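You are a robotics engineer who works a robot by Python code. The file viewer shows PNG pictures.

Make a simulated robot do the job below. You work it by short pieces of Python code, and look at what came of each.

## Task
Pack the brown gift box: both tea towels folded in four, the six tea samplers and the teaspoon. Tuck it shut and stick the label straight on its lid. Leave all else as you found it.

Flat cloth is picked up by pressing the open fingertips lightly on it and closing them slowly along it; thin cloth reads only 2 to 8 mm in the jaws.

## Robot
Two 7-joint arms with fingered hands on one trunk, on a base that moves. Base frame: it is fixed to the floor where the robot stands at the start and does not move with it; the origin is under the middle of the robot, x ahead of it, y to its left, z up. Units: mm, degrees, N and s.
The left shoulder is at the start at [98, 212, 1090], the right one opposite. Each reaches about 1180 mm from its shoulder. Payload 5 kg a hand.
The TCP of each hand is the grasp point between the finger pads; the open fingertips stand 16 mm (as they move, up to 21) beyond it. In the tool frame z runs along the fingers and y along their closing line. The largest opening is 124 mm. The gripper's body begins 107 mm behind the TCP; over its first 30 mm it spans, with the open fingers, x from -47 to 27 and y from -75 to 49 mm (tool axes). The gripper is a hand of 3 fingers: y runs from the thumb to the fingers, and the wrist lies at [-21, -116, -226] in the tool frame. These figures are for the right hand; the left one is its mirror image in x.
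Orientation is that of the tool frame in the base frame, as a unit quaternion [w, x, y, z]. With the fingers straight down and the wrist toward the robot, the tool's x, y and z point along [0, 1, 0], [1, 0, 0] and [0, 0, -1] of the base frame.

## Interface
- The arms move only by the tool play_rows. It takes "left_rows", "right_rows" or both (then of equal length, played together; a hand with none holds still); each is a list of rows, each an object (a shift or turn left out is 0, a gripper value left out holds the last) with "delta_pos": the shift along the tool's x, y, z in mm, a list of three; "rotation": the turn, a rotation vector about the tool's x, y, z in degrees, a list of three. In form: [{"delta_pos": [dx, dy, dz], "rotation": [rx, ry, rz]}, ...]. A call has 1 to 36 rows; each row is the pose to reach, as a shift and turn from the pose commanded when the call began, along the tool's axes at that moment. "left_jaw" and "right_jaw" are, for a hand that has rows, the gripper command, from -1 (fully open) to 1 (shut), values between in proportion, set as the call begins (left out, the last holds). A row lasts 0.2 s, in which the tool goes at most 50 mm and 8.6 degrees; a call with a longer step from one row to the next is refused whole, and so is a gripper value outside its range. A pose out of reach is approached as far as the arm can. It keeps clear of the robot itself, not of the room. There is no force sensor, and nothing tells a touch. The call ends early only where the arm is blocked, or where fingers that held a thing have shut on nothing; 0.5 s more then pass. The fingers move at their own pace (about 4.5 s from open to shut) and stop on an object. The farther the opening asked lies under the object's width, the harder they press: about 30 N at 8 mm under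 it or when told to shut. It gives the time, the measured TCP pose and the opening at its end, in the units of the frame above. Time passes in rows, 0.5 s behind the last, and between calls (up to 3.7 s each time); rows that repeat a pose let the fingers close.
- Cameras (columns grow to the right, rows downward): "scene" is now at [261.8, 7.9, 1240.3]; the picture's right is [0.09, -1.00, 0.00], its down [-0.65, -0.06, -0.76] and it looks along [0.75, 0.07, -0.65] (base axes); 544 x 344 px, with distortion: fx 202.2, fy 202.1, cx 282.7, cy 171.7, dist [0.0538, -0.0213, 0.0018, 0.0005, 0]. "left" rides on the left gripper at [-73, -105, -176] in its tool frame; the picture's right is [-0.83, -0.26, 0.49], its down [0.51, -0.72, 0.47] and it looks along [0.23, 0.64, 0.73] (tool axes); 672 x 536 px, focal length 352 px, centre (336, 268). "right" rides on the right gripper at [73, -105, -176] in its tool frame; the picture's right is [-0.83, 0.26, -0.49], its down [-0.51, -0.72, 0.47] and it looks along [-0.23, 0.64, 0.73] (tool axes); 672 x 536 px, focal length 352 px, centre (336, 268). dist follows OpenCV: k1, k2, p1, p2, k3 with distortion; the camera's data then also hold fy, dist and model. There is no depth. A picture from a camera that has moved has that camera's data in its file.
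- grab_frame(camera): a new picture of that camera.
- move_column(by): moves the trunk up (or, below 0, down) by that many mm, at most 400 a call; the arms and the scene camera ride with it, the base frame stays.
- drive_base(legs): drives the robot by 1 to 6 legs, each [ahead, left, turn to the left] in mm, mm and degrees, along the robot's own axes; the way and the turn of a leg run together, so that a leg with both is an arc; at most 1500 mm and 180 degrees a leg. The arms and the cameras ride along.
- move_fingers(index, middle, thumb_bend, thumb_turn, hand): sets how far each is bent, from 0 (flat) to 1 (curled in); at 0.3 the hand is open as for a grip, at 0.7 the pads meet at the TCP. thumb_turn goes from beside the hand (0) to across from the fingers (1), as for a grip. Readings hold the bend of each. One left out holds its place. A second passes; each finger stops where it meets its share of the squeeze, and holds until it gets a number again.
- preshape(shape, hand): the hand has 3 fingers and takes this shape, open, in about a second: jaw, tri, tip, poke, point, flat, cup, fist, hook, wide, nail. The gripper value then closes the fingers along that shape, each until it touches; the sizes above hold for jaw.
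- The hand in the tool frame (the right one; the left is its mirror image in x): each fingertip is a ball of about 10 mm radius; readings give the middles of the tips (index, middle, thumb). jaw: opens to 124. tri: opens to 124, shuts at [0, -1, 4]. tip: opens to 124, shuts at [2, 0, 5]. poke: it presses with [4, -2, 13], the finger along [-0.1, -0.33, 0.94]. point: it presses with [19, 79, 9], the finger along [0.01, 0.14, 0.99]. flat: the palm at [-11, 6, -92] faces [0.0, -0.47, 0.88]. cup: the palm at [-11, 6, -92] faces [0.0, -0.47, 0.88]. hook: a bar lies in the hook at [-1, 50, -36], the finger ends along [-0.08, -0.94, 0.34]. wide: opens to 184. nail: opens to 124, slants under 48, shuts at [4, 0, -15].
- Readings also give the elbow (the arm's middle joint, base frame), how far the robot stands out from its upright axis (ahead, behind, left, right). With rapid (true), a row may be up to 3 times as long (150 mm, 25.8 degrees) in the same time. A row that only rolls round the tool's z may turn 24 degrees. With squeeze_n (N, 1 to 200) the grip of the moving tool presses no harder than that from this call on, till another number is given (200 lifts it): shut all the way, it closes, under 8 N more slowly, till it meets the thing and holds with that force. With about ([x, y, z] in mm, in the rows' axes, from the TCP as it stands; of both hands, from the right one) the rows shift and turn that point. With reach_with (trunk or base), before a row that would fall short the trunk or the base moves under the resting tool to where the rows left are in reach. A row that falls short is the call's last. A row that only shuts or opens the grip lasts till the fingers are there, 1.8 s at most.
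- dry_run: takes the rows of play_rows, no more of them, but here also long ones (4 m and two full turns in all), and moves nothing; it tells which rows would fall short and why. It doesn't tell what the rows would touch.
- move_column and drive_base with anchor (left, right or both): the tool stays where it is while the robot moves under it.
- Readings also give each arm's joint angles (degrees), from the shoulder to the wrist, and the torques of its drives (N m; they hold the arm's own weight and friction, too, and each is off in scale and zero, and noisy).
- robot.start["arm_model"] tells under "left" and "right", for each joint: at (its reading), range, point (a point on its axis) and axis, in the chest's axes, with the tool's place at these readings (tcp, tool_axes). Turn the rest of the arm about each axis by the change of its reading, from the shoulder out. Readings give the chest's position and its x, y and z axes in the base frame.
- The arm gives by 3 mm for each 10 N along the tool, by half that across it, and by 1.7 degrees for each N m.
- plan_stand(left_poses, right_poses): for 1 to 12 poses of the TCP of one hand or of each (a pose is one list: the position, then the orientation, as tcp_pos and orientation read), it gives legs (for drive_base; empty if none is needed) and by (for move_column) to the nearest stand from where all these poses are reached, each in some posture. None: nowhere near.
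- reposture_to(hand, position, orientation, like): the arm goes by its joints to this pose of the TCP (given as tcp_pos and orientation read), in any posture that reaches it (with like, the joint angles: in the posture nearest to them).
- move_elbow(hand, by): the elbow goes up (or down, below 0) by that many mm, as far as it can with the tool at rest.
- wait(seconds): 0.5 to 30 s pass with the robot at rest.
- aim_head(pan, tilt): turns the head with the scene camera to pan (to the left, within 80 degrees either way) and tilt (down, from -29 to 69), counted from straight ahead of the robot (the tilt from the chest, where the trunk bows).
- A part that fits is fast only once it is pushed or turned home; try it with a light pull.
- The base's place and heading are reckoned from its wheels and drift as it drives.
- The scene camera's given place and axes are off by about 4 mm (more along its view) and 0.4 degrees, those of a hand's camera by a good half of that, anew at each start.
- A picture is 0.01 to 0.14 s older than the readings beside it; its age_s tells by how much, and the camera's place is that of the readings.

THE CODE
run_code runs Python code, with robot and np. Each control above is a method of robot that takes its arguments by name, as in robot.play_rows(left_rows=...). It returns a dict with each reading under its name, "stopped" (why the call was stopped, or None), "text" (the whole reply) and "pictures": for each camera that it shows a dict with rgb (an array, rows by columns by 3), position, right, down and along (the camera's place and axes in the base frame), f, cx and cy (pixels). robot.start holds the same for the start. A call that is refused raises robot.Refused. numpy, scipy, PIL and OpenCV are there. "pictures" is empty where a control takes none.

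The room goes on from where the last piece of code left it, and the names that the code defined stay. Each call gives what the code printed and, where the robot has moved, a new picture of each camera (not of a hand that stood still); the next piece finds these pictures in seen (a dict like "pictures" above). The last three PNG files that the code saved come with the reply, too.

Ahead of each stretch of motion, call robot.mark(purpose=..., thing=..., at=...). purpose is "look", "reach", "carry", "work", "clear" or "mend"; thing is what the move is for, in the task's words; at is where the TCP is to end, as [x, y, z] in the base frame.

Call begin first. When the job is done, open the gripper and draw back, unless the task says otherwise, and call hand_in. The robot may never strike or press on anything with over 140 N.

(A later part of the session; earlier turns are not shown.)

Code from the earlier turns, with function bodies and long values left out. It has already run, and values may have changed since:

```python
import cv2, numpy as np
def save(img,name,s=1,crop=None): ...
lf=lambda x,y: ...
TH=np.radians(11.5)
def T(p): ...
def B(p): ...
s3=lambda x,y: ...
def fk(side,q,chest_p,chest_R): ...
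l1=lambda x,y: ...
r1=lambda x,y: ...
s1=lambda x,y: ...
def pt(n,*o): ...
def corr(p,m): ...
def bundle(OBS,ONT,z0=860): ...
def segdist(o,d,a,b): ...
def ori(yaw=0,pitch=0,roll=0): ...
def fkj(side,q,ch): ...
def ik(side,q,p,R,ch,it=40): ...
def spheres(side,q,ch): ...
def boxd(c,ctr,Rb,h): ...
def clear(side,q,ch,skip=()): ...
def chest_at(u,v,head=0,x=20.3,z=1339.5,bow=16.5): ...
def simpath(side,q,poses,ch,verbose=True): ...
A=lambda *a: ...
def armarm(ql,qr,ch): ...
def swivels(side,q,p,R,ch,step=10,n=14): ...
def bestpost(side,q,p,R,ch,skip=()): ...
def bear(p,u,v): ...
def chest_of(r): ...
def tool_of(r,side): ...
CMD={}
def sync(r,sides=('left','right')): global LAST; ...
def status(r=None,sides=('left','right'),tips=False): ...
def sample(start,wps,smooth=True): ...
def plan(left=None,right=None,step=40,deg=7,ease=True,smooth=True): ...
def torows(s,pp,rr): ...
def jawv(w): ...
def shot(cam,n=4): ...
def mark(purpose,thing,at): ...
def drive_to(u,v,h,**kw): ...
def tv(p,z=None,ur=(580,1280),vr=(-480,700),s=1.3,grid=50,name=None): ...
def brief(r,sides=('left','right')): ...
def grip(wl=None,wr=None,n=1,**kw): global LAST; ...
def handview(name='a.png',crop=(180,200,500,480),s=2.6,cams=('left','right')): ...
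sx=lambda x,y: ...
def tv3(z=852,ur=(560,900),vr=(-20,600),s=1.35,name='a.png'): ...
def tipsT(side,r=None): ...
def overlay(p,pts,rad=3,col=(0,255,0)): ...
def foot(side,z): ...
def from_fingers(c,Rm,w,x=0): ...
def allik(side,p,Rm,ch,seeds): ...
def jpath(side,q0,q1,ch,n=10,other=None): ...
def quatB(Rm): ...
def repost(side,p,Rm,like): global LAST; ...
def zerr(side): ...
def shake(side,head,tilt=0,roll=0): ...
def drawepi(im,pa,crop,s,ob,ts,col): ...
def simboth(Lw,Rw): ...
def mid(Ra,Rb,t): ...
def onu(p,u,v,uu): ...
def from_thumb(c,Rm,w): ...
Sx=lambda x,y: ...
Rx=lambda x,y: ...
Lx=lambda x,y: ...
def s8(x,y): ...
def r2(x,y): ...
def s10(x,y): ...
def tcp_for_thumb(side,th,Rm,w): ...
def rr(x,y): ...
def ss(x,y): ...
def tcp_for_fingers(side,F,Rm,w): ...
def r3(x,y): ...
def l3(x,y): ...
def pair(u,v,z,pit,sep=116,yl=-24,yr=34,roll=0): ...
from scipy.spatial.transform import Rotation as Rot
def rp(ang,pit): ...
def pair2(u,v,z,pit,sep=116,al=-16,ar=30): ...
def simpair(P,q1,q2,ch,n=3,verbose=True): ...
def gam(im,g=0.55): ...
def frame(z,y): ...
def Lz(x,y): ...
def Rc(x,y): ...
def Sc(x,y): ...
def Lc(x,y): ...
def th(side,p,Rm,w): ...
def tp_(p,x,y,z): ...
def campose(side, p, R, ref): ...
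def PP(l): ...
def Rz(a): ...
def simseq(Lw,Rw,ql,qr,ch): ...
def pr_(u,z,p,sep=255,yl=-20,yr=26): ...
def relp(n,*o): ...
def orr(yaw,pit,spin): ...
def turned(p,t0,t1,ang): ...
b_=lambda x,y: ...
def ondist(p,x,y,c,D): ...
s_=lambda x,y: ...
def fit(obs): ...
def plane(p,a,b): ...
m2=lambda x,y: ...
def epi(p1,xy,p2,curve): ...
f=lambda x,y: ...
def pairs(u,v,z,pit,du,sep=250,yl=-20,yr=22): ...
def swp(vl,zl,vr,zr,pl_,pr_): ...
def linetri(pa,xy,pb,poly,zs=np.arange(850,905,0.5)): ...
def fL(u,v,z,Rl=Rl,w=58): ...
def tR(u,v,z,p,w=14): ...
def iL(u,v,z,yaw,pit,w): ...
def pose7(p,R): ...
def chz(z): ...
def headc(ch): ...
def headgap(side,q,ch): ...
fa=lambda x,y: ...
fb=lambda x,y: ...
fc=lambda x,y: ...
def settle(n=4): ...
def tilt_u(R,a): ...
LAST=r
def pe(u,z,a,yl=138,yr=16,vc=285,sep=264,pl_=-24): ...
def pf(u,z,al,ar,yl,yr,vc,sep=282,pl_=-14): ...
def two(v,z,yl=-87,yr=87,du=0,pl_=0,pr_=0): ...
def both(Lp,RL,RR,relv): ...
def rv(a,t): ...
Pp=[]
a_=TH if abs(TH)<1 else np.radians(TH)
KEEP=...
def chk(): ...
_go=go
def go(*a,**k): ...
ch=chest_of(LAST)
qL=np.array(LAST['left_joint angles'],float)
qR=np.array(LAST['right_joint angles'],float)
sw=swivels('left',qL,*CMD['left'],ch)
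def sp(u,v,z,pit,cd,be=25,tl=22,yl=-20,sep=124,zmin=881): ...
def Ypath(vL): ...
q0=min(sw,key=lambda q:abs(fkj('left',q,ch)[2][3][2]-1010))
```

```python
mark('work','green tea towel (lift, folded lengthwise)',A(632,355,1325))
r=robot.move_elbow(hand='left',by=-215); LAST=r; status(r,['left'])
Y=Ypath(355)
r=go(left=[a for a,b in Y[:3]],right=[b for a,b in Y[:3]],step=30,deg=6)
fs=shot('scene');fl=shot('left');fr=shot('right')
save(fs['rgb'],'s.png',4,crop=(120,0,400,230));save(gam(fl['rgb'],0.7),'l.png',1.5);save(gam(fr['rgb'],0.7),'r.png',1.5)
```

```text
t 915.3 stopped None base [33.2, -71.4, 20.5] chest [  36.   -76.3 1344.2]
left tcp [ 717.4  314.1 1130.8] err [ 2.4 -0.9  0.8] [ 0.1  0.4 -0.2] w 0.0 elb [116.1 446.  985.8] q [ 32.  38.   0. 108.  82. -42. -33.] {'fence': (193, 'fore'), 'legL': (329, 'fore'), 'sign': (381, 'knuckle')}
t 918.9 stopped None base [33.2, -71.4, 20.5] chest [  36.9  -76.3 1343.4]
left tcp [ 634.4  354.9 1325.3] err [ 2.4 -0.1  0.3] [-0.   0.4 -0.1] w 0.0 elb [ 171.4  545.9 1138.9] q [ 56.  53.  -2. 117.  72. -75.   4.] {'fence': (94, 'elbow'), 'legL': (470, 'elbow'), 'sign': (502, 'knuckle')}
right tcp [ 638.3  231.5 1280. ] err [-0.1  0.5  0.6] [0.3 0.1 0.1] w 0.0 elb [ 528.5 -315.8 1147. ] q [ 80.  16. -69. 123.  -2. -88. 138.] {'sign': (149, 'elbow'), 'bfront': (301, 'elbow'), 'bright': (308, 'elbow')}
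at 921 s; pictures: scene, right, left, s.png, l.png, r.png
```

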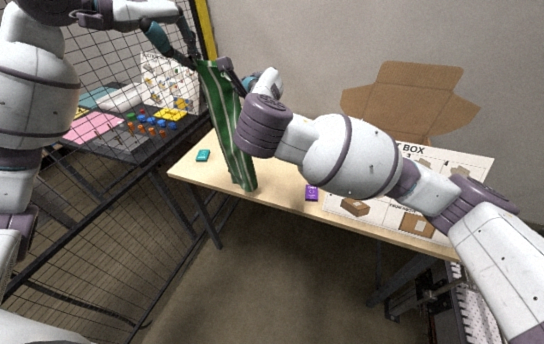

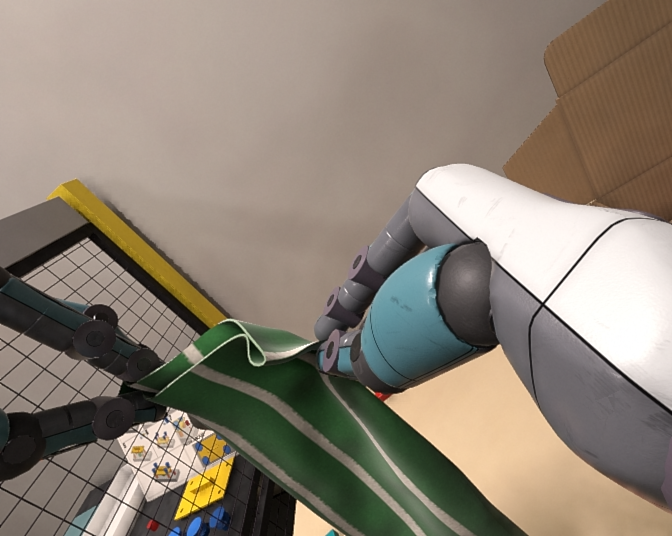

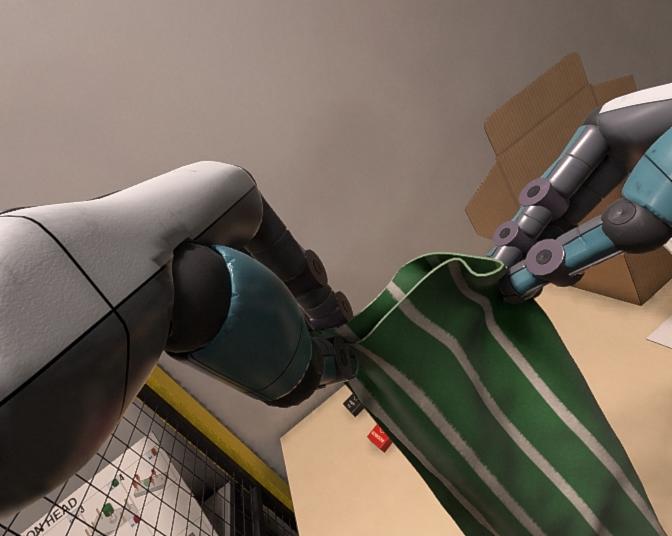

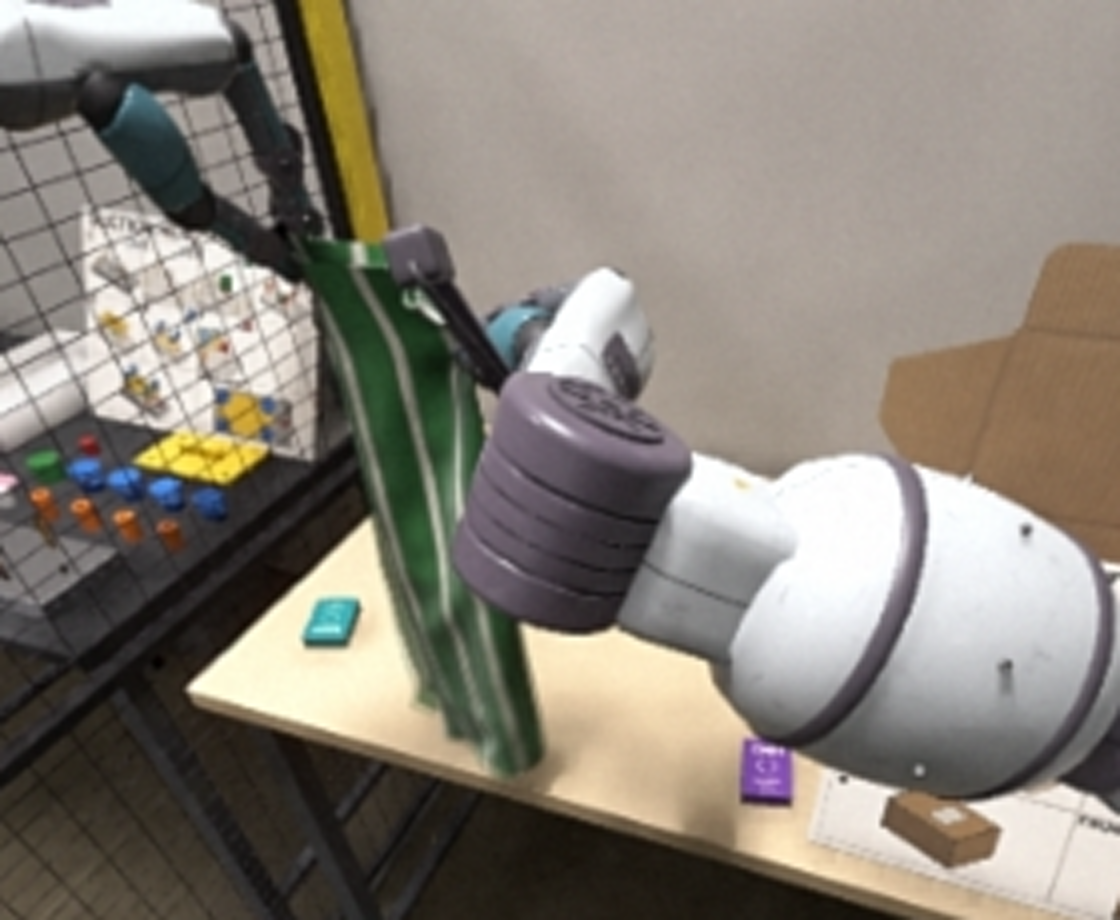

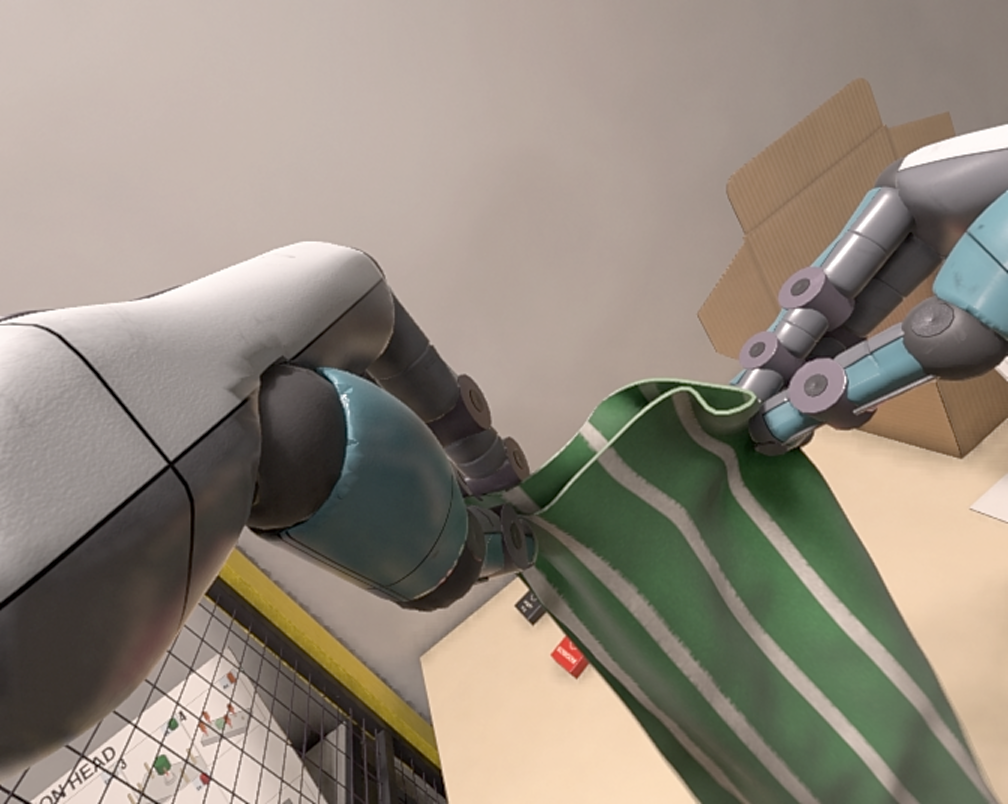

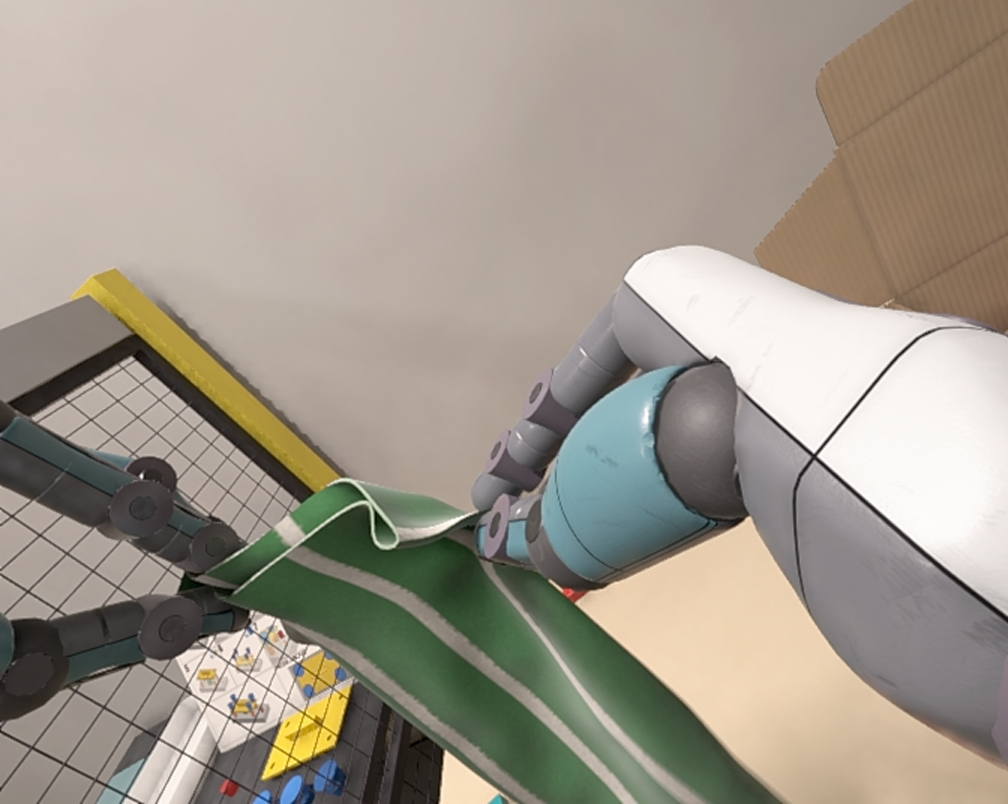

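```python
fs=shot('scene',8)
save(gam(fs['rgb'],0.75),'s.png',9,crop=(190,90,300,205))
for nm,xy in (('a',(225,176)),('b',(233,184)),('c',(247,193)),('d',(256,186))):
    print(nm,[np.round(tp_(fs,*xy,z)) for z in (870,885,900)])
print(T(fs['position']))
```

```text
a [array([657., 384., 870.]), array([646., 374., 885.]), array([634., 364., 900.])]
b [array([628., 330., 870.]), array([617., 321., 885.]), array([606., 312., 900.])]
c [array([604., 254., 870.]), array([594., 247., 885.]), array([584., 240., 900.])]
d [array([649., 236., 870.]), array([638., 229., 885.]), array([627., 223., 900.])]
[ 170.7  -42.2 1505.1]
at 921 s; pictures: s.png
```

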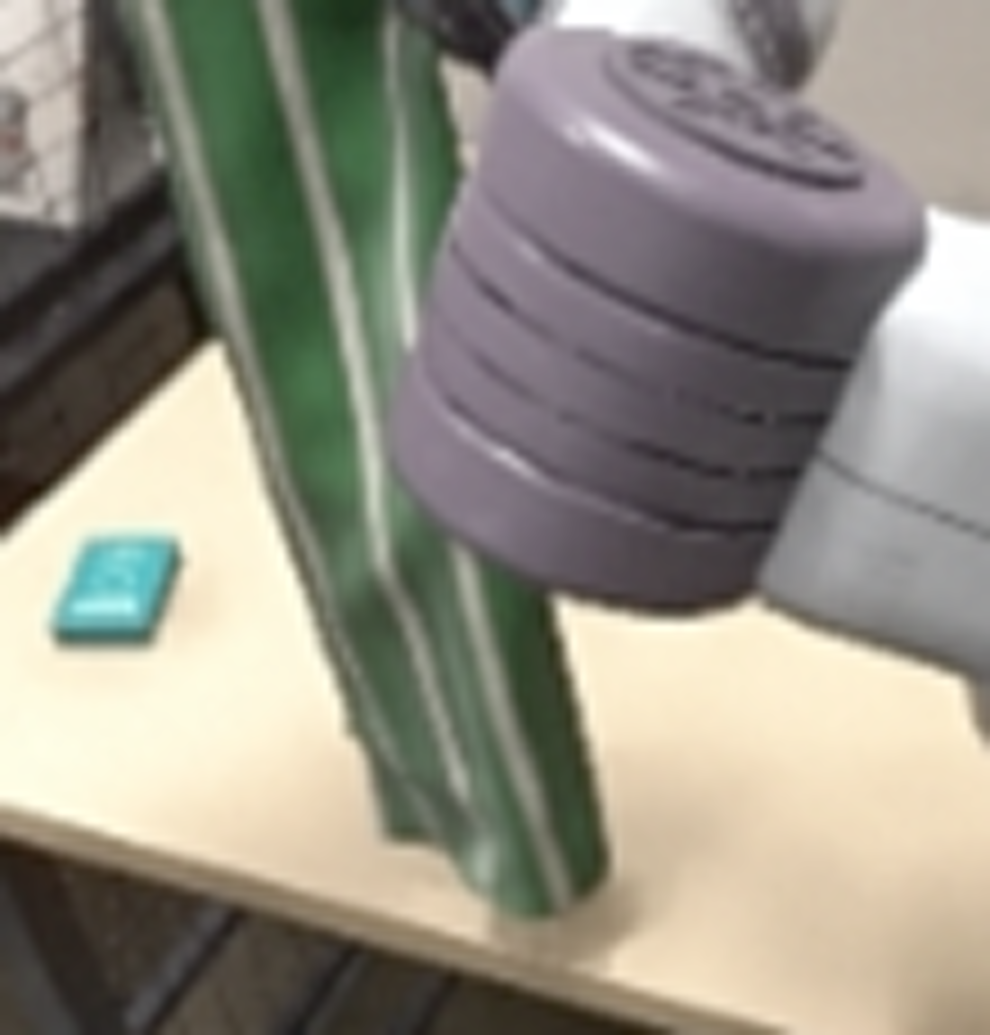

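```python
mark('work','green tea towel (lay the strip down)',A(830,355,1110))
Y=Ypath(355)
Ya=[sp(582,355,1300,24,5,22,18),sp(580,355,1225,14,0,24,18),sp(650,355,1180,4,-5,26,20),sp(750,355,1140,-8,-14,28,24),sp(830,355,1110,-14,-20,32,28)]
qL=np.array(LAST['left_joint angles'],float); qR=np.array(LAST['right_joint angles'],float)
simpair(Ya,qL,qR,ch,n=3)
r=go(left=[a for a,b in Ya],right=[b for a,b in Ya],step=22,deg=5)
fs=shot('scene',6);fl=shot('left');fr=shot('right')
save(gam(fs['rgb'],0.8),'s.png',7,crop=(190,80,330,220));save(gam(fl['rgb'],0.7),'l.png',1.5);save(gam(fr['rgb'],0.7),'r.png',1.5)
```

```text
[ 584.  293. 1277.] err 0 gap 155 L [ 48  57   4 123  75 -77   6] R [ 76  17 -71 128  -6 -88 142] {}
[ 580.  293. 1202.] err 0 gap 156 L [ 46  58  -1 122  73 -80   6] R [ 71  17 -74 127 -10 -88 145] {}
[ 648.  293. 1157.] err 0 gap 140 L [ 59  52 -17 110  68 -86   3] R [ 70  18 -72 119  -3 -82 146] {}
[ 744.  293. 1118.] err 0 gap 112 L [ 73  40 -31  88  61 -93  -3] R [ 73  18 -68 105  12 -77 141] {}
[ 822.  293. 1088.] err 0 gap 83 L [ 81  31 -37  68  57 -92 -10] R [ 77  14 -66  91  22 -75 135] {}
t 925.9 stopped None base [33.2, -71.4, 20.5] chest [  36.4  -76.4 1343.8]
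left tcp [ 832.9  353.7 1109.9] err [ 2.9 -1.3 -0.1] [ 0.   0.1 -0.2] w 0.0 elb [ 377.1  423.3 1191.9] q [ 82.  31. -37.  67.  56. -92. -11.] {'fence': (217, 'elbow'), 'disp': (265, 'knuckle'), 'flaps': (360, 'knuckle')}
right tcp [ 814.9  231.3 1067.2] err [0.6 0.3 0.4] [ 0.1 -0.1  0.3] w 0.0 elb [ 517.1 -297.3 1122. ] q [ 77.  14. -66.  91.  22. -75. 135.] {'sign': (106, 'fore'), 'disp': (247, 'knuckle'), 'bfront': (259, 'knuckle')}
at 926 s; pictures: scene, right, left, s.png, l.png, r.png
```

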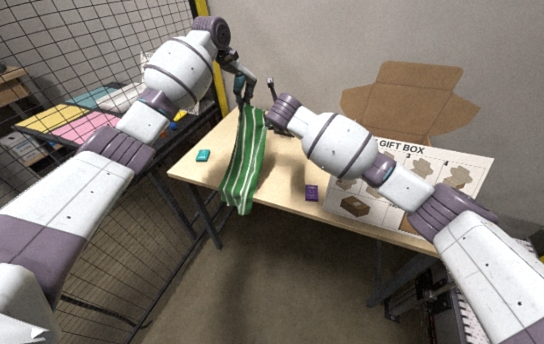

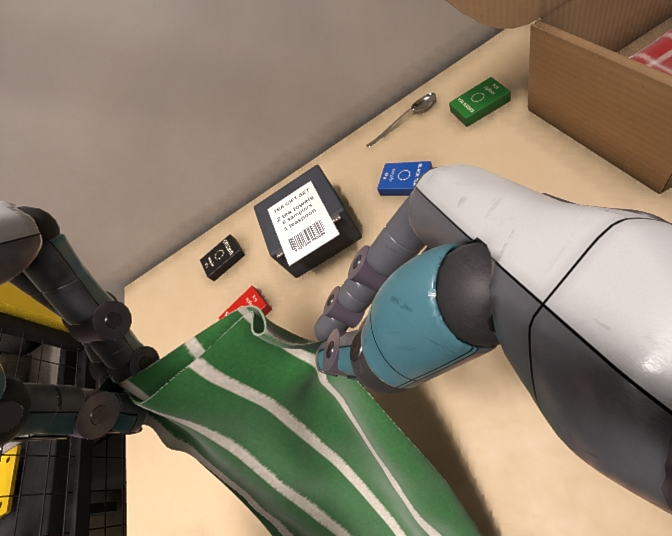

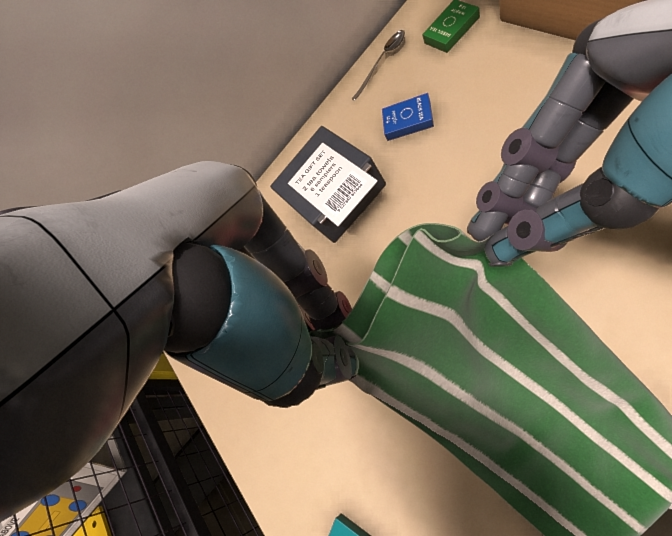

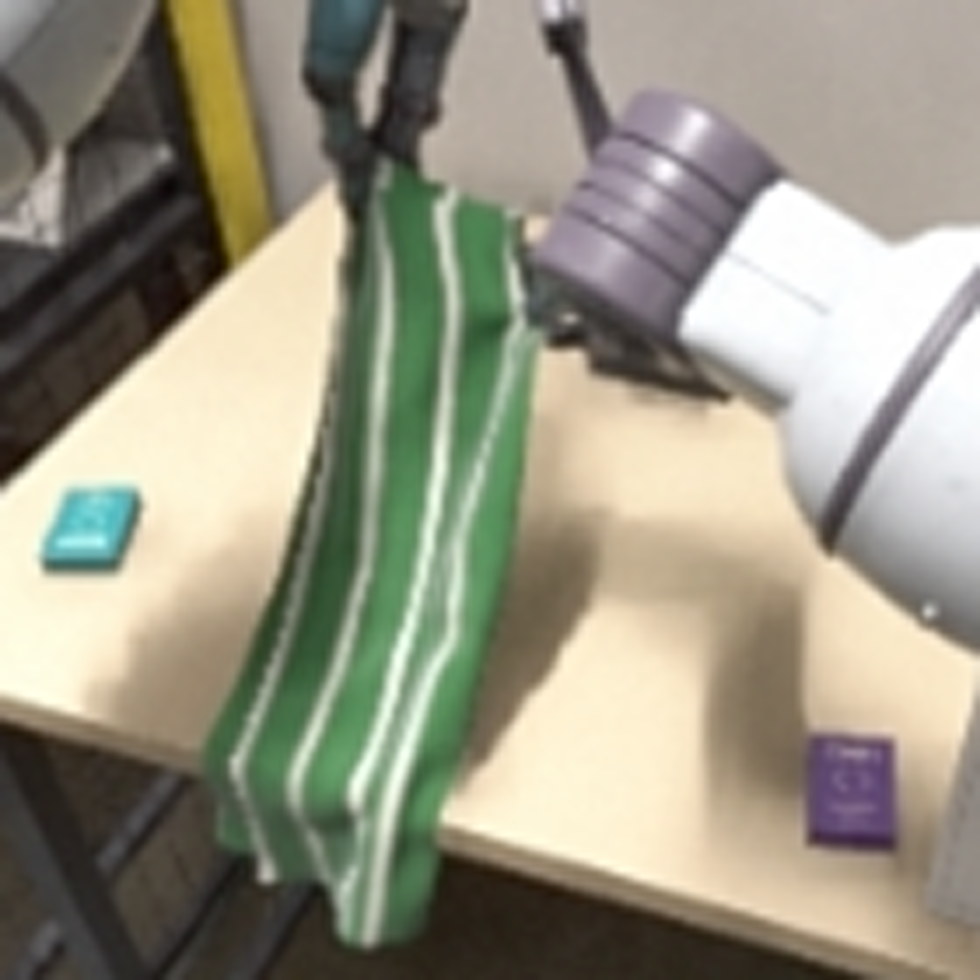

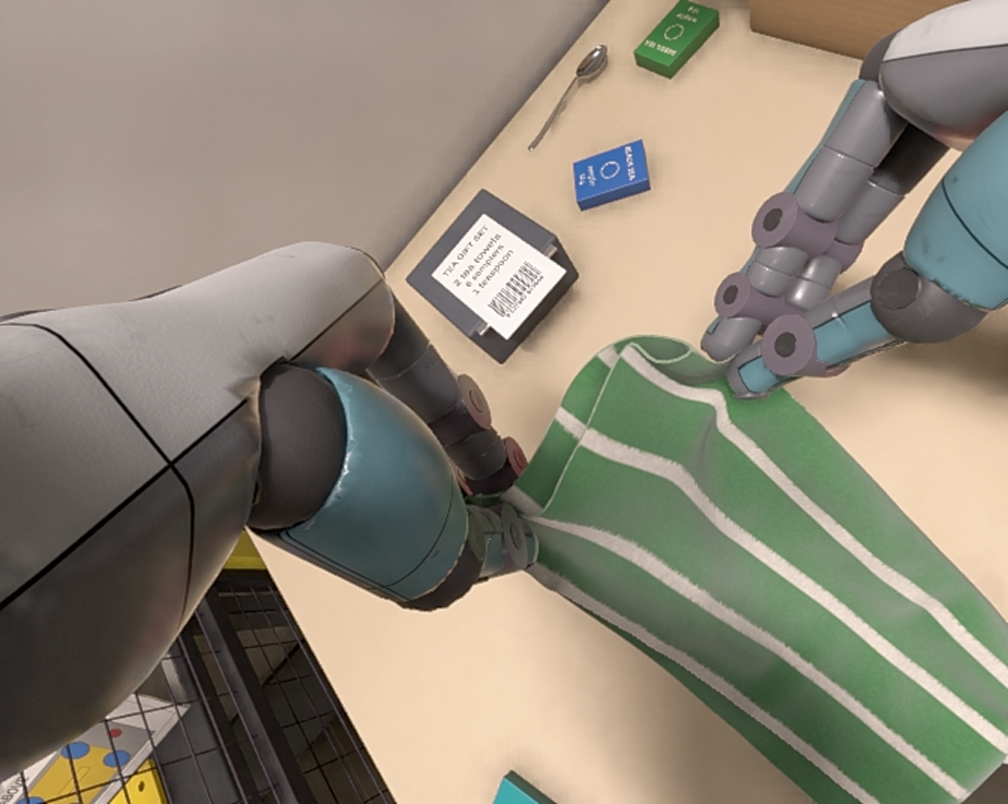

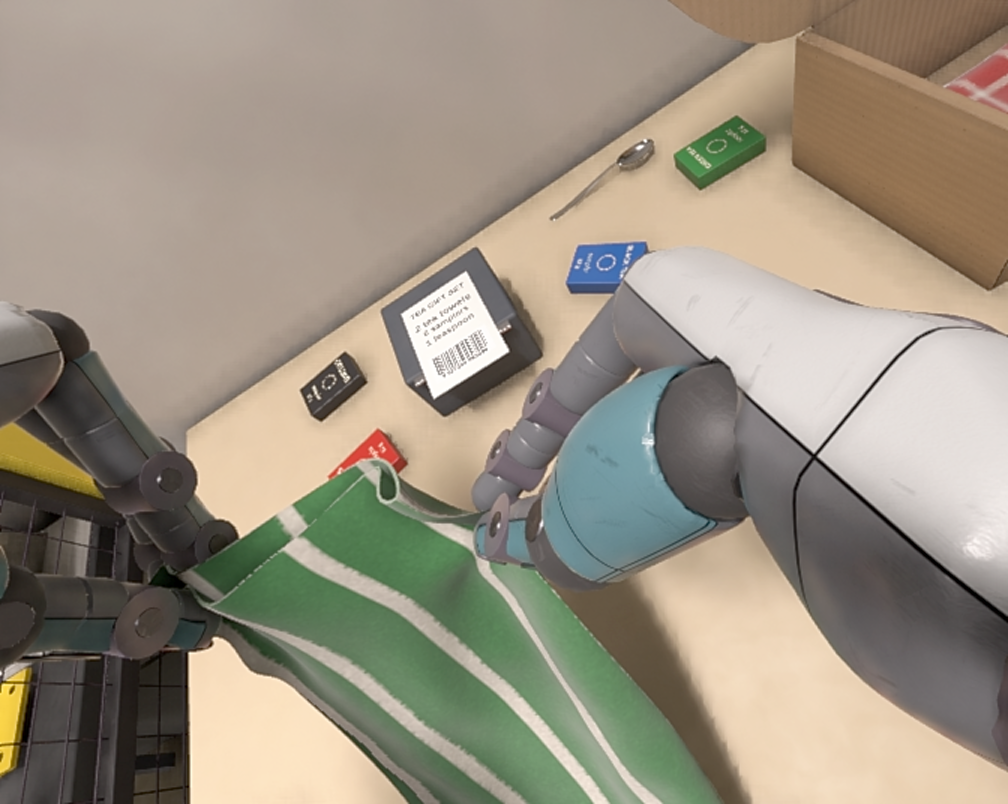

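```python
Yb=[sp(868,355,1072,-14,-22,33,30),sp(925,355,1066,-12,-24,34,30)]
r=go(left=[a for a,b in Yb],right=[b for a,b in Yb],step=18,deg=5)
fs=shot('scene',6);fl=shot('left');fr=shot('right')
save(gam(fs['rgb'],0.8),'s.png',8,crop=(195,95,320,215));save(gam(fl['rgb'],0.7),'l.png',1.5);save(gam(fr['rgb'],0.7),'r.png',1.5)
```

```text
t 928.6 stopped None base [33.2, -71.4, 20.5] chest [  36.3  -76.2 1343.4]
left tcp [ 927.3  353.5 1065.9] err [ 2.3 -1.5 -0.1] [ 0.3  0.1 -0.3] w 0.0 elb [ 440.1  347.2 1235.1] q [ 89.  20. -38.  39.  53. -80. -23.] {'disp': (191, 'knuckle'), 'fence': (265, 'fore'), 'wall': (289, 'knuckle')}
right tcp [ 906.2  232.1 1024.4] err [-0.1  1.1  0.4] [0.1 0.2 0.4] w 0.0 elb [ 527.1 -253.1 1142.9] q [ 80.   9. -65.  71.  29. -68. 126.] {'sign': (47, 'fore'), 'disp': (151, 'knuckle'), 'flaps': (195, 'knuckle')}
at 931 s; pictures: scene, right, left, s.png, l.png, r.png
```

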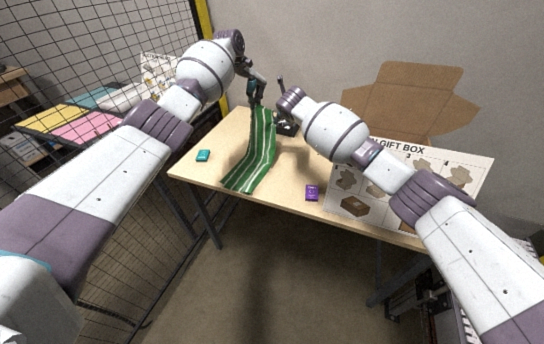

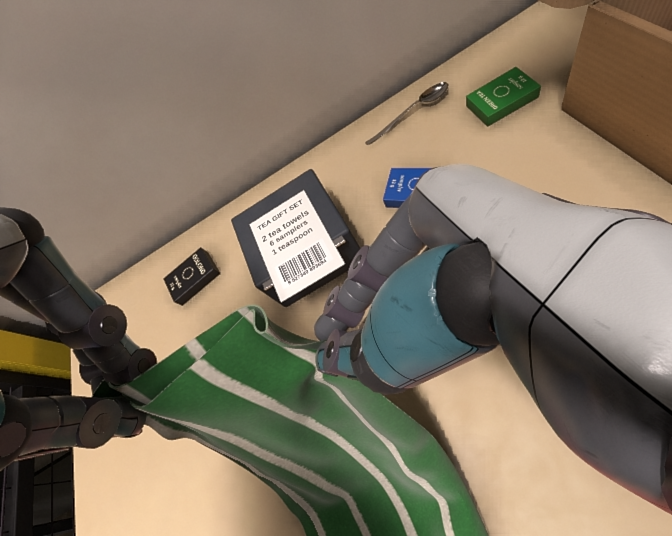

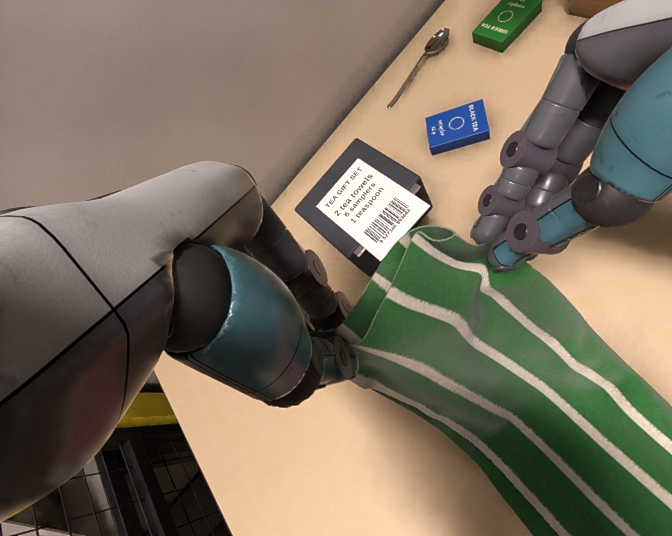

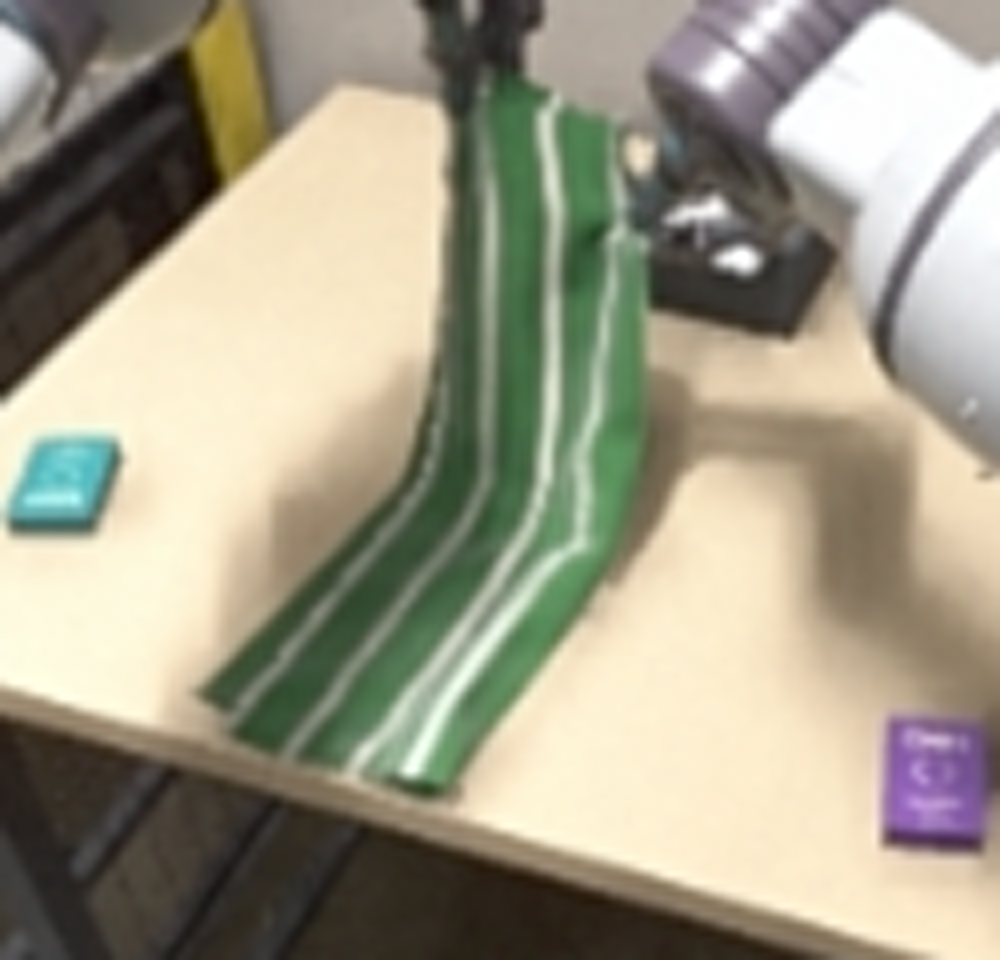

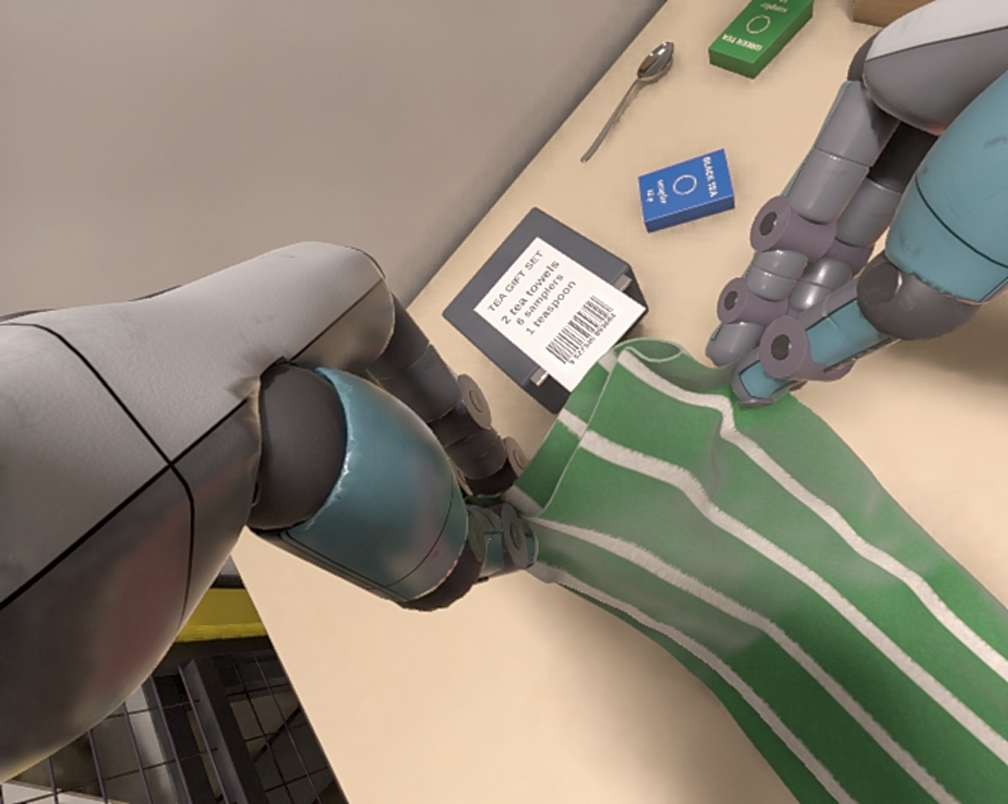

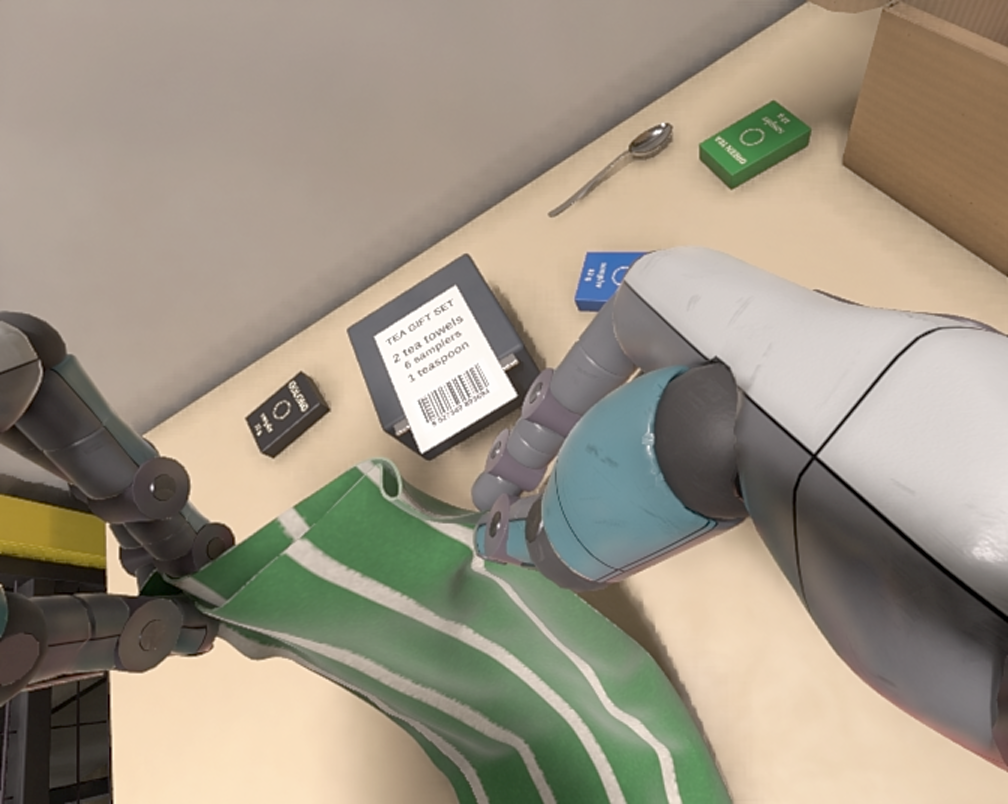

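```python
def sc(x,y): return 195+x/8,95+y/8
for nm,xy,z in (('green corner',(198,692),852),('white corner',(226,725),854),('s7',(285,755),854),('s6',(348,772),856),('s5',(410,778),872),('fold at hem',(448,788),862),('fold mid',(545,660),862),('fold far',(612,570),864),('green edge',(300,590),852),('green edge',(385,500),853),('white edge',(330,600),854)):
    print(nm,np.round(tp_(fs,*sc(*xy),z)))
tv(fs,853,ur=(560,960),vr=(140,480),s=2.5,name='t.png');
```

```text
green corner [635. 401. 852.]
white corner [618. 373. 854.]
s7 [610. 334. 854.]
s6 [609. 297. 856.]
s5 [605. 258. 872.]
fold at hem [612. 242. 862.]
fold mid [710. 230. 862.]
fold far [786. 221. 864.]
green edge [722. 388. 852.]
green edge [807. 377. 853.]
white edge [719. 367. 854.]
at 931 s; pictures: t.png
```

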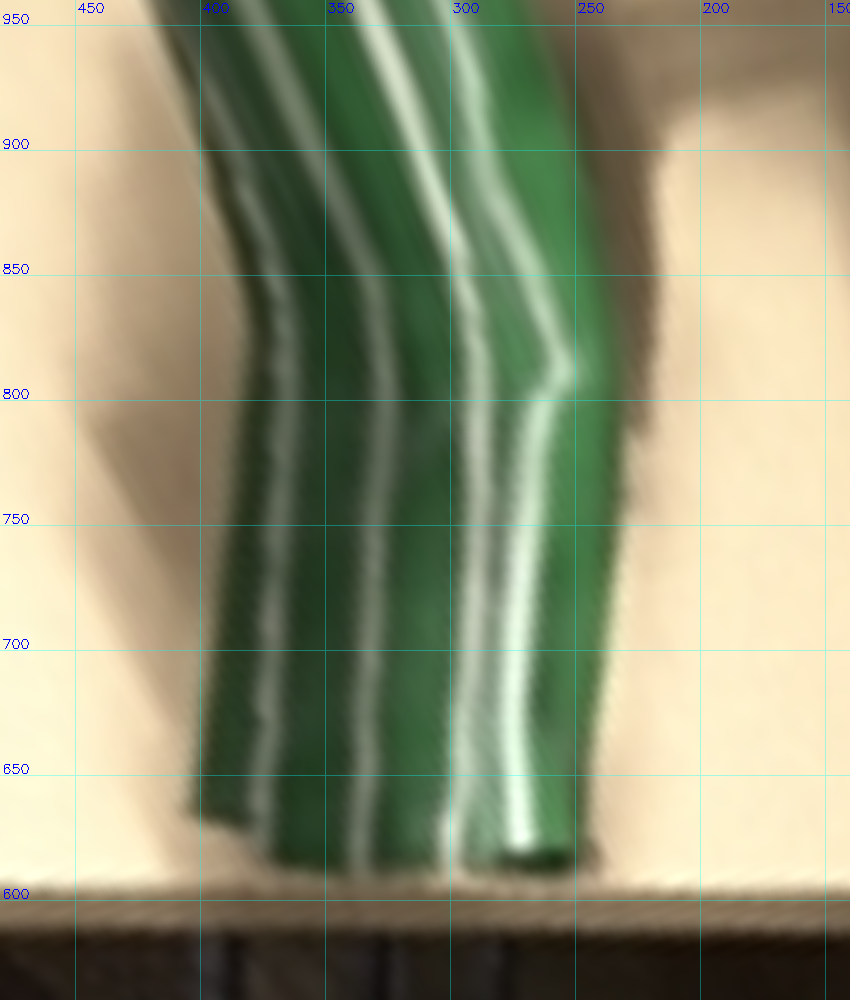

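```python
ch=chest_of(LAST)
qL=np.array(LAST['left_joint angles'],float); qR=np.array(LAST['right_joint angles'],float)
def sp2(u,v,z,pit,cd,be,tl,yl,hd=0,sep=127,zmin=883):
    Rz=Rot.from_euler('z',hd,degrees=True).as_matrix()
    d=A(np.sin(np.radians(cd)),0,-np.cos(np.radians(cd)))
    pR=A(u,v,z)+Rz@(A(0,-sep,0)+42*d); pR[2]=max(pR[2],zmin)
    return (A(u,v,z),ori(yl,pit)),(pR,Rz@Rot.from_euler('y',-cd,degrees=True).as_matrix()@shake('right',90-be,tl))
Yc=[sp2(855,357,1054,2,0,20,30,-20,-2),sp2(760,364,1015,18,22,0,28,-18,-4),sp2(700,369,956,32,45,-24,24,-15,-6),sp2(670,372,904,38,64,-42,18,-12,-6),sp2(661,373,882,38,74,-48,14,-12,-6)]
sw=swivels('right',qR,*CMD['right'],ch)
for dz in (0,100,180):
    q0=min(sw,key=lambda q:abs(fkj('right',q,ch)[2][3][2]-1143-dz)); print(dz,np.round(q0),np.round(fkj('right',q0,ch)[2][3]))
    simpair(Yc,qL,q0,ch,n=4)
print([np.round(b[0]) for a,b in Yc]); print(np.round(Yc[-1][1][1],2))
```

```text
0 [ 80.   9. -65.  71.  28. -68. 126.] [ 526. -253. 1142.]
[ 853.  294. 1033.] err 0 gap 81 L [ 71  34 -31  73  57 -75 -13] R [ 72  17 -70  86   3 -52 133] {'sign': (49, 'rfore')}
[763. 300. 996.] err 0 gap 138 L [ 47  44 -19  97  59 -57  -8] R [ 64  22 -73  92 -26 -32 135] {'sign': (58, 'rfore')}
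[708. 304. 941.] err 0 gap 153 L [ 26  46 -10 105  59 -34 -11] R [ 59  24 -70  87 -50  -7 131] {'table': (56, 'rfore'), 'sign': (28, 'rfore')}
[682. 307. 895.] err 0 gap 136 L [ 16  44  -8 105  58 -22 -15] R [ 63  23 -74  84 -59   7 123] {'table': (38, 'rthumb'), 'sign': (8, 'rfore')}
[674. 308. 882.] err 0 gap 126 L [ 15  45  -9 104  60 -19 -17] R [ 68  24 -80  84 -62   8 123] {'table': (39, 'rthumb'), 'sign': (8, 'rfore')}
100 [ 96.  12. -92.  71.  44. -58. 142.] [ 562. -271. 1254.]
[ 853.  294. 1033.] err 0 gap 81 L [ 71  34 -31  73  57 -75 -13] R [ 90  19 -96  86   6 -50 157] {'sign': (58, 'rfore')}
[763. 300. 996.] err 0 gap 138 L [ 47  44 -19  97  59 -57  -8] R [ 82  24 -99  92 -31 -41 163] {'sign': (58, 'rfore')}
[708. 304. 941.] err 0 gap 153 L [ 26  46 -10 105  59 -34 -11] R [  80   25 -101   87  -67  -26  169] {'table': (66, 'rthumb'), 'sign': (27, 'rfore')}
[682. 307. 895.] err 26 gap 139 L [ 16  44  -8 105  58 -22 -15] R [  85   25 -106   85  -85  -16  171] {'table': (36, 'rthumb'), 'sign': (5, 'rfore')}
[674. 308. 882.] err 25 gap 132 L [ 15  45  -9 104  60 -19 -17] R [  92   22 -115   85  -87  -18  171] {'table': (37, 'rthumb'), 'sign': (7, 'rfore')}
180 [ 104.   11. -105.   71.   51.  -51.  149.] [ 568. -261. 1312.]
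[ 853.  294. 1033.] err 0 gap 81 L [ 71  34 -31  73  57 -75 -13] R [  99   17 -109   86    8  -49  169] {'sign': (68, 'rfore')}
[763. 300. 996.] err 0 gap 138 L [ 47  44 -19  97  59 -57  -8] R [  89   22 -107   92  -32  -44  171] {'sign': (60, 'rfore')}
[708. 304. 941.] err 0 gap 154 L [ 26  46 -10 105  59 -34 -11] R [  82   25 -104   88  -66  -28  171] {'table': (66, 'rthumb'), 'sign': (27, 'rfore')}
[682. 307. 895.] err 26 gap 139 L [ 16  44  -8 105  58 -22 -15] R [  85   25 -106   85  -85  -16  171] {'table': (36, 'rthumb'), 'sign': (5, 'rfore')}
[674. 308. 882.] err 24 gap 131 L [ 15  45  -9 104  60 -19 -17] R [  92   22 -115   85  -87  -18  171] {'table': (38, 'rthumb'), 'sign': (8, 'rfore')}
[array([ 851.,  230., 1012.]), array([767., 236., 976.]), array([716., 240., 926.]), array([694., 242., 886.]), array([688., 242., 883.])]
[[-1.   0.3  0.1]
 [ 0.3  0.7  0.6]
 [ 0.1  0.6 -0.8]]
at 931 s; pictures: none, as the robot has not moved
```

```python
for be,tl in ((-48,30),(-62,22),(-62,32),(-75,25),(-55,40)):
    print(be,tl)
    Yc=[sp2(855,357,1054,2,0,20,32,-20,-2),sp2(760,364,1015,18,22,-4,34,-18,-4),sp2(700,369,956,32,45,be*.6,(34+tl)/2,-15,-6),sp2(670,372,904,38,64,be*.9,tl,-12,-6),sp2(661,373,882,38,74,be,tl,-12,-6)]
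    simpair(Yc,qL,qR,ch,n=4)
```

```text
-48 30
[ 853.  294. 1033.] err 0 gap 79 L [ 71  34 -31  73  57 -75 -13] R [ 73  17 -71  86   5 -53 131] {'sign': (50, 'rfore')}
[763. 300. 996.] err 0 gap 130 L [ 47  44 -19  97  59 -57  -8] R [ 69  23 -78  93 -15 -35 126] {'sign': (60, 'rfore')}
[708. 304. 941.] err 0 gap 141 L [ 26  46 -10 105  59 -34 -11] R [ 71  26 -84  91 -31 -18 117] {'sign': (49, 'rfore')}
[682. 307. 895.] err 0 gap 123 L [ 16  44  -8 105  58 -22 -15] R [ 75  25 -93  90 -38 -15 107] {'table': (43, 'rthumb'), 'sign': (47, 'rfore')}
[674. 308. 882.] err 0 gap 113 L [ 15  45  -9 104  60 -19 -17] R [ 79  24 -99  92 -38 -20 101] {'table': (41, 'rthumb'), 'sign': (49, 'rfore')}
-62 22
[ 853.  294. 1033.] err 0 gap 79 L [ 71  34 -31  73  57 -75 -13] R [ 73  17 -71  86   5 -53 131] {'sign': (50, 'rfore')}
[763. 300. 996.] err 0 gap 130 L [ 47  44 -19  97  59 -57  -8] R [ 69  23 -78  93 -15 -35 126] {'sign': (60, 'rfore')}
[708. 304. 941.] err 0 gap 137 L [ 26  46 -10 105  59 -34 -11] R [ 77  26 -90  88 -23  -8 115] {'sign': (28, 'rfore')}
[682. 307. 895.] err 0 gap 116 L [ 16  44  -8 105  58 -22 -15] R [  89   22 -105   85  -25   -2  109] {'table': (59, 'rthumb'), 'sign': (27, 'rfore')}
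[674. 308. 882.] err 0 gap 102 L [ 15  45  -9 104  60 -19 -17] R [  97   19 -116   88  -24  -10  107] {'table': (53, 'lthumb'), 'sign': (36, 'rfore')}
-62 32
[ 853.  294. 1033.] err 0 gap 79 L [ 71  34 -31  73  57 -75 -13] R [ 73  17 -71  86   5 -53 131] {'sign': (50, 'rfore')}
[763. 300. 996.] err 0 gap 130 L [ 47  44 -19  97  59 -57  -8] R [ 69  23 -78  93 -15 -35 126] {'sign': (60, 'rfore')}
[708. 304. 941.] err 0 gap 132 L [ 26  46 -10 105  59 -34 -11] R [ 80  26 -94  90 -19 -15 111] {'sign': (46, 'rfore')}
[682. 307. 895.] err 0 gap 107 L [ 16  44  -8 105  58 -22 -15] R [  92   21 -111   90  -19  -16  101] {'table': (60, 'rthumb'), 'sign': (48, 'rfore')}
[674. 308. 882.] err 0 gap 94 L [ 15  45  -9 104  60 -19 -17] R [  98   18 -119   93  -18  -23   96] {'table': (53, 'lthumb'), 'sign': (61, 'rfore')}
-75 25
[ 853.  294. 1033.] err 0 gap 79 L [ 71  34 -31  73  57 -75 -13] R [ 73  17 -71  86   5 -53 131] {'sign': (50, 'rfore')}
[763. 300. 996.] err 0 gap 130 L [ 47  44 -19  97  59 -57  -8] R [ 69  23 -78  93 -15 -35 126] {'sign': (60, 'rfore')}
[708. 304. 941.] err 0 gap 128 L [ 26  46 -10 105  59 -34 -11] R [  87   25 -100   86  -13   -5  111] {'sign': (29, 'rfore')}
[682. 307. 895.] err 0 gap 99 L [ 16  44  -8 105  58 -22 -15] R [ 103   15 -123   84  -12   -2  108] {'sign': (33, 'rfore')}
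[674. 308. 882.] err 0 gap 83 L [ 15  45  -9 104  60 -19 -17] R [ 112    8 -133   88  -10   -9  107] {'table': (53, 'lthumb'), 'sign': (58, 'rfore')}
-55 40
[ 853.  294. 1033.] err 0 gap 79 L [ 71  34 -31  73  57 -75 -13] R [ 73  17 -71  86   5 -53 131] {'sign': (50, 'rfore')}
[763. 300. 996.] err 0 gap 130 L [ 47  44 -19  97  59 -57  -8] R [ 69  23 -78  93 -15 -35 126] {'sign': (60, 'rfore')}
[708. 304. 941.] err 0 gap 132 L [ 26  46 -10 105  59 -34 -11] R [ 78  26 -92  93 -22 -23 111] {'sign': (58, 'rfore')}
[682. 307. 895.] err 0 gap 106 L [ 16  44  -8 105  58 -22 -15] R [  86   22 -105   94  -24  -28   96] {'table': (51, 'rthumb'), 'sign': (60, 'rfore')}
[674. 308. 882.] err 0 gap 96 L [ 15  45  -9 104  60 -19 -17] R [  89   21 -110   95  -25  -33   89] {'table': (48, 'rthumb')}
at 931 s; pictures: none, as the robot has not moved
```

```python
be,tl=-48,29
Yc=[sp2(855,357,1054,2,0,20,32,-20,-2),sp2(760,364,1015,18,22,-4,34,-18,-4),sp2(700,369,956,32,45,be*.6,32,-15,-6),sp2(672,372,908,38,62,be*.9,tl,-12,-6),sp2(661,373,882,38,72,be,tl,-12,-6)]
mark('work','green tea towel (cross fold)',Yc[-1][0][0])
r=go(left=[a for a,b in Yc[:4]],right=[b for a,b in Yc[:4]],step=22,deg=6)
fs=shot('scene',6);fl=shot('left');fr=shot('right')
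save(gam(fs['rgb'],0.8),'s.png',8,crop=(195,95,320,215));save(gam(fl['rgb'],0.7),'l.png',1.5);save(gam(fr['rgb'],0.7),'r.png',1.5)
```

```text
t 935.6 stopped None base [33.2, -71.4, 20.5] chest [  36.4  -76.5 1343.9]
left tcp [674.8 371.7 908.8] err [ 2.8 -0.3  0.8] [ 0.1  0.3 -0.3] w 0.0 elb [ 13.2 466.7 992. ] q [ 17.  44.  -8. 104.  59. -23. -15.] {'fence': (173, 'elbow'), 'legL': (216, 'thumb'), 'disp': (361, 'knuckle')}
right tcp [695.9 242.8 889.1] err [0.3 1.  0.8] [0.5 0.2 0.1] w 0.0 elb [ 494.4 -388.3 1105.2] q [ 74.  25. -91.  89. -36. -12. 107.] {'sign': (42, 'fore'), 'bfront': (215, 'fore'), 'bleft': (215, 'fore')}
at 936 s; pictures: scene, right, left, s.png, l.png, r.png
```

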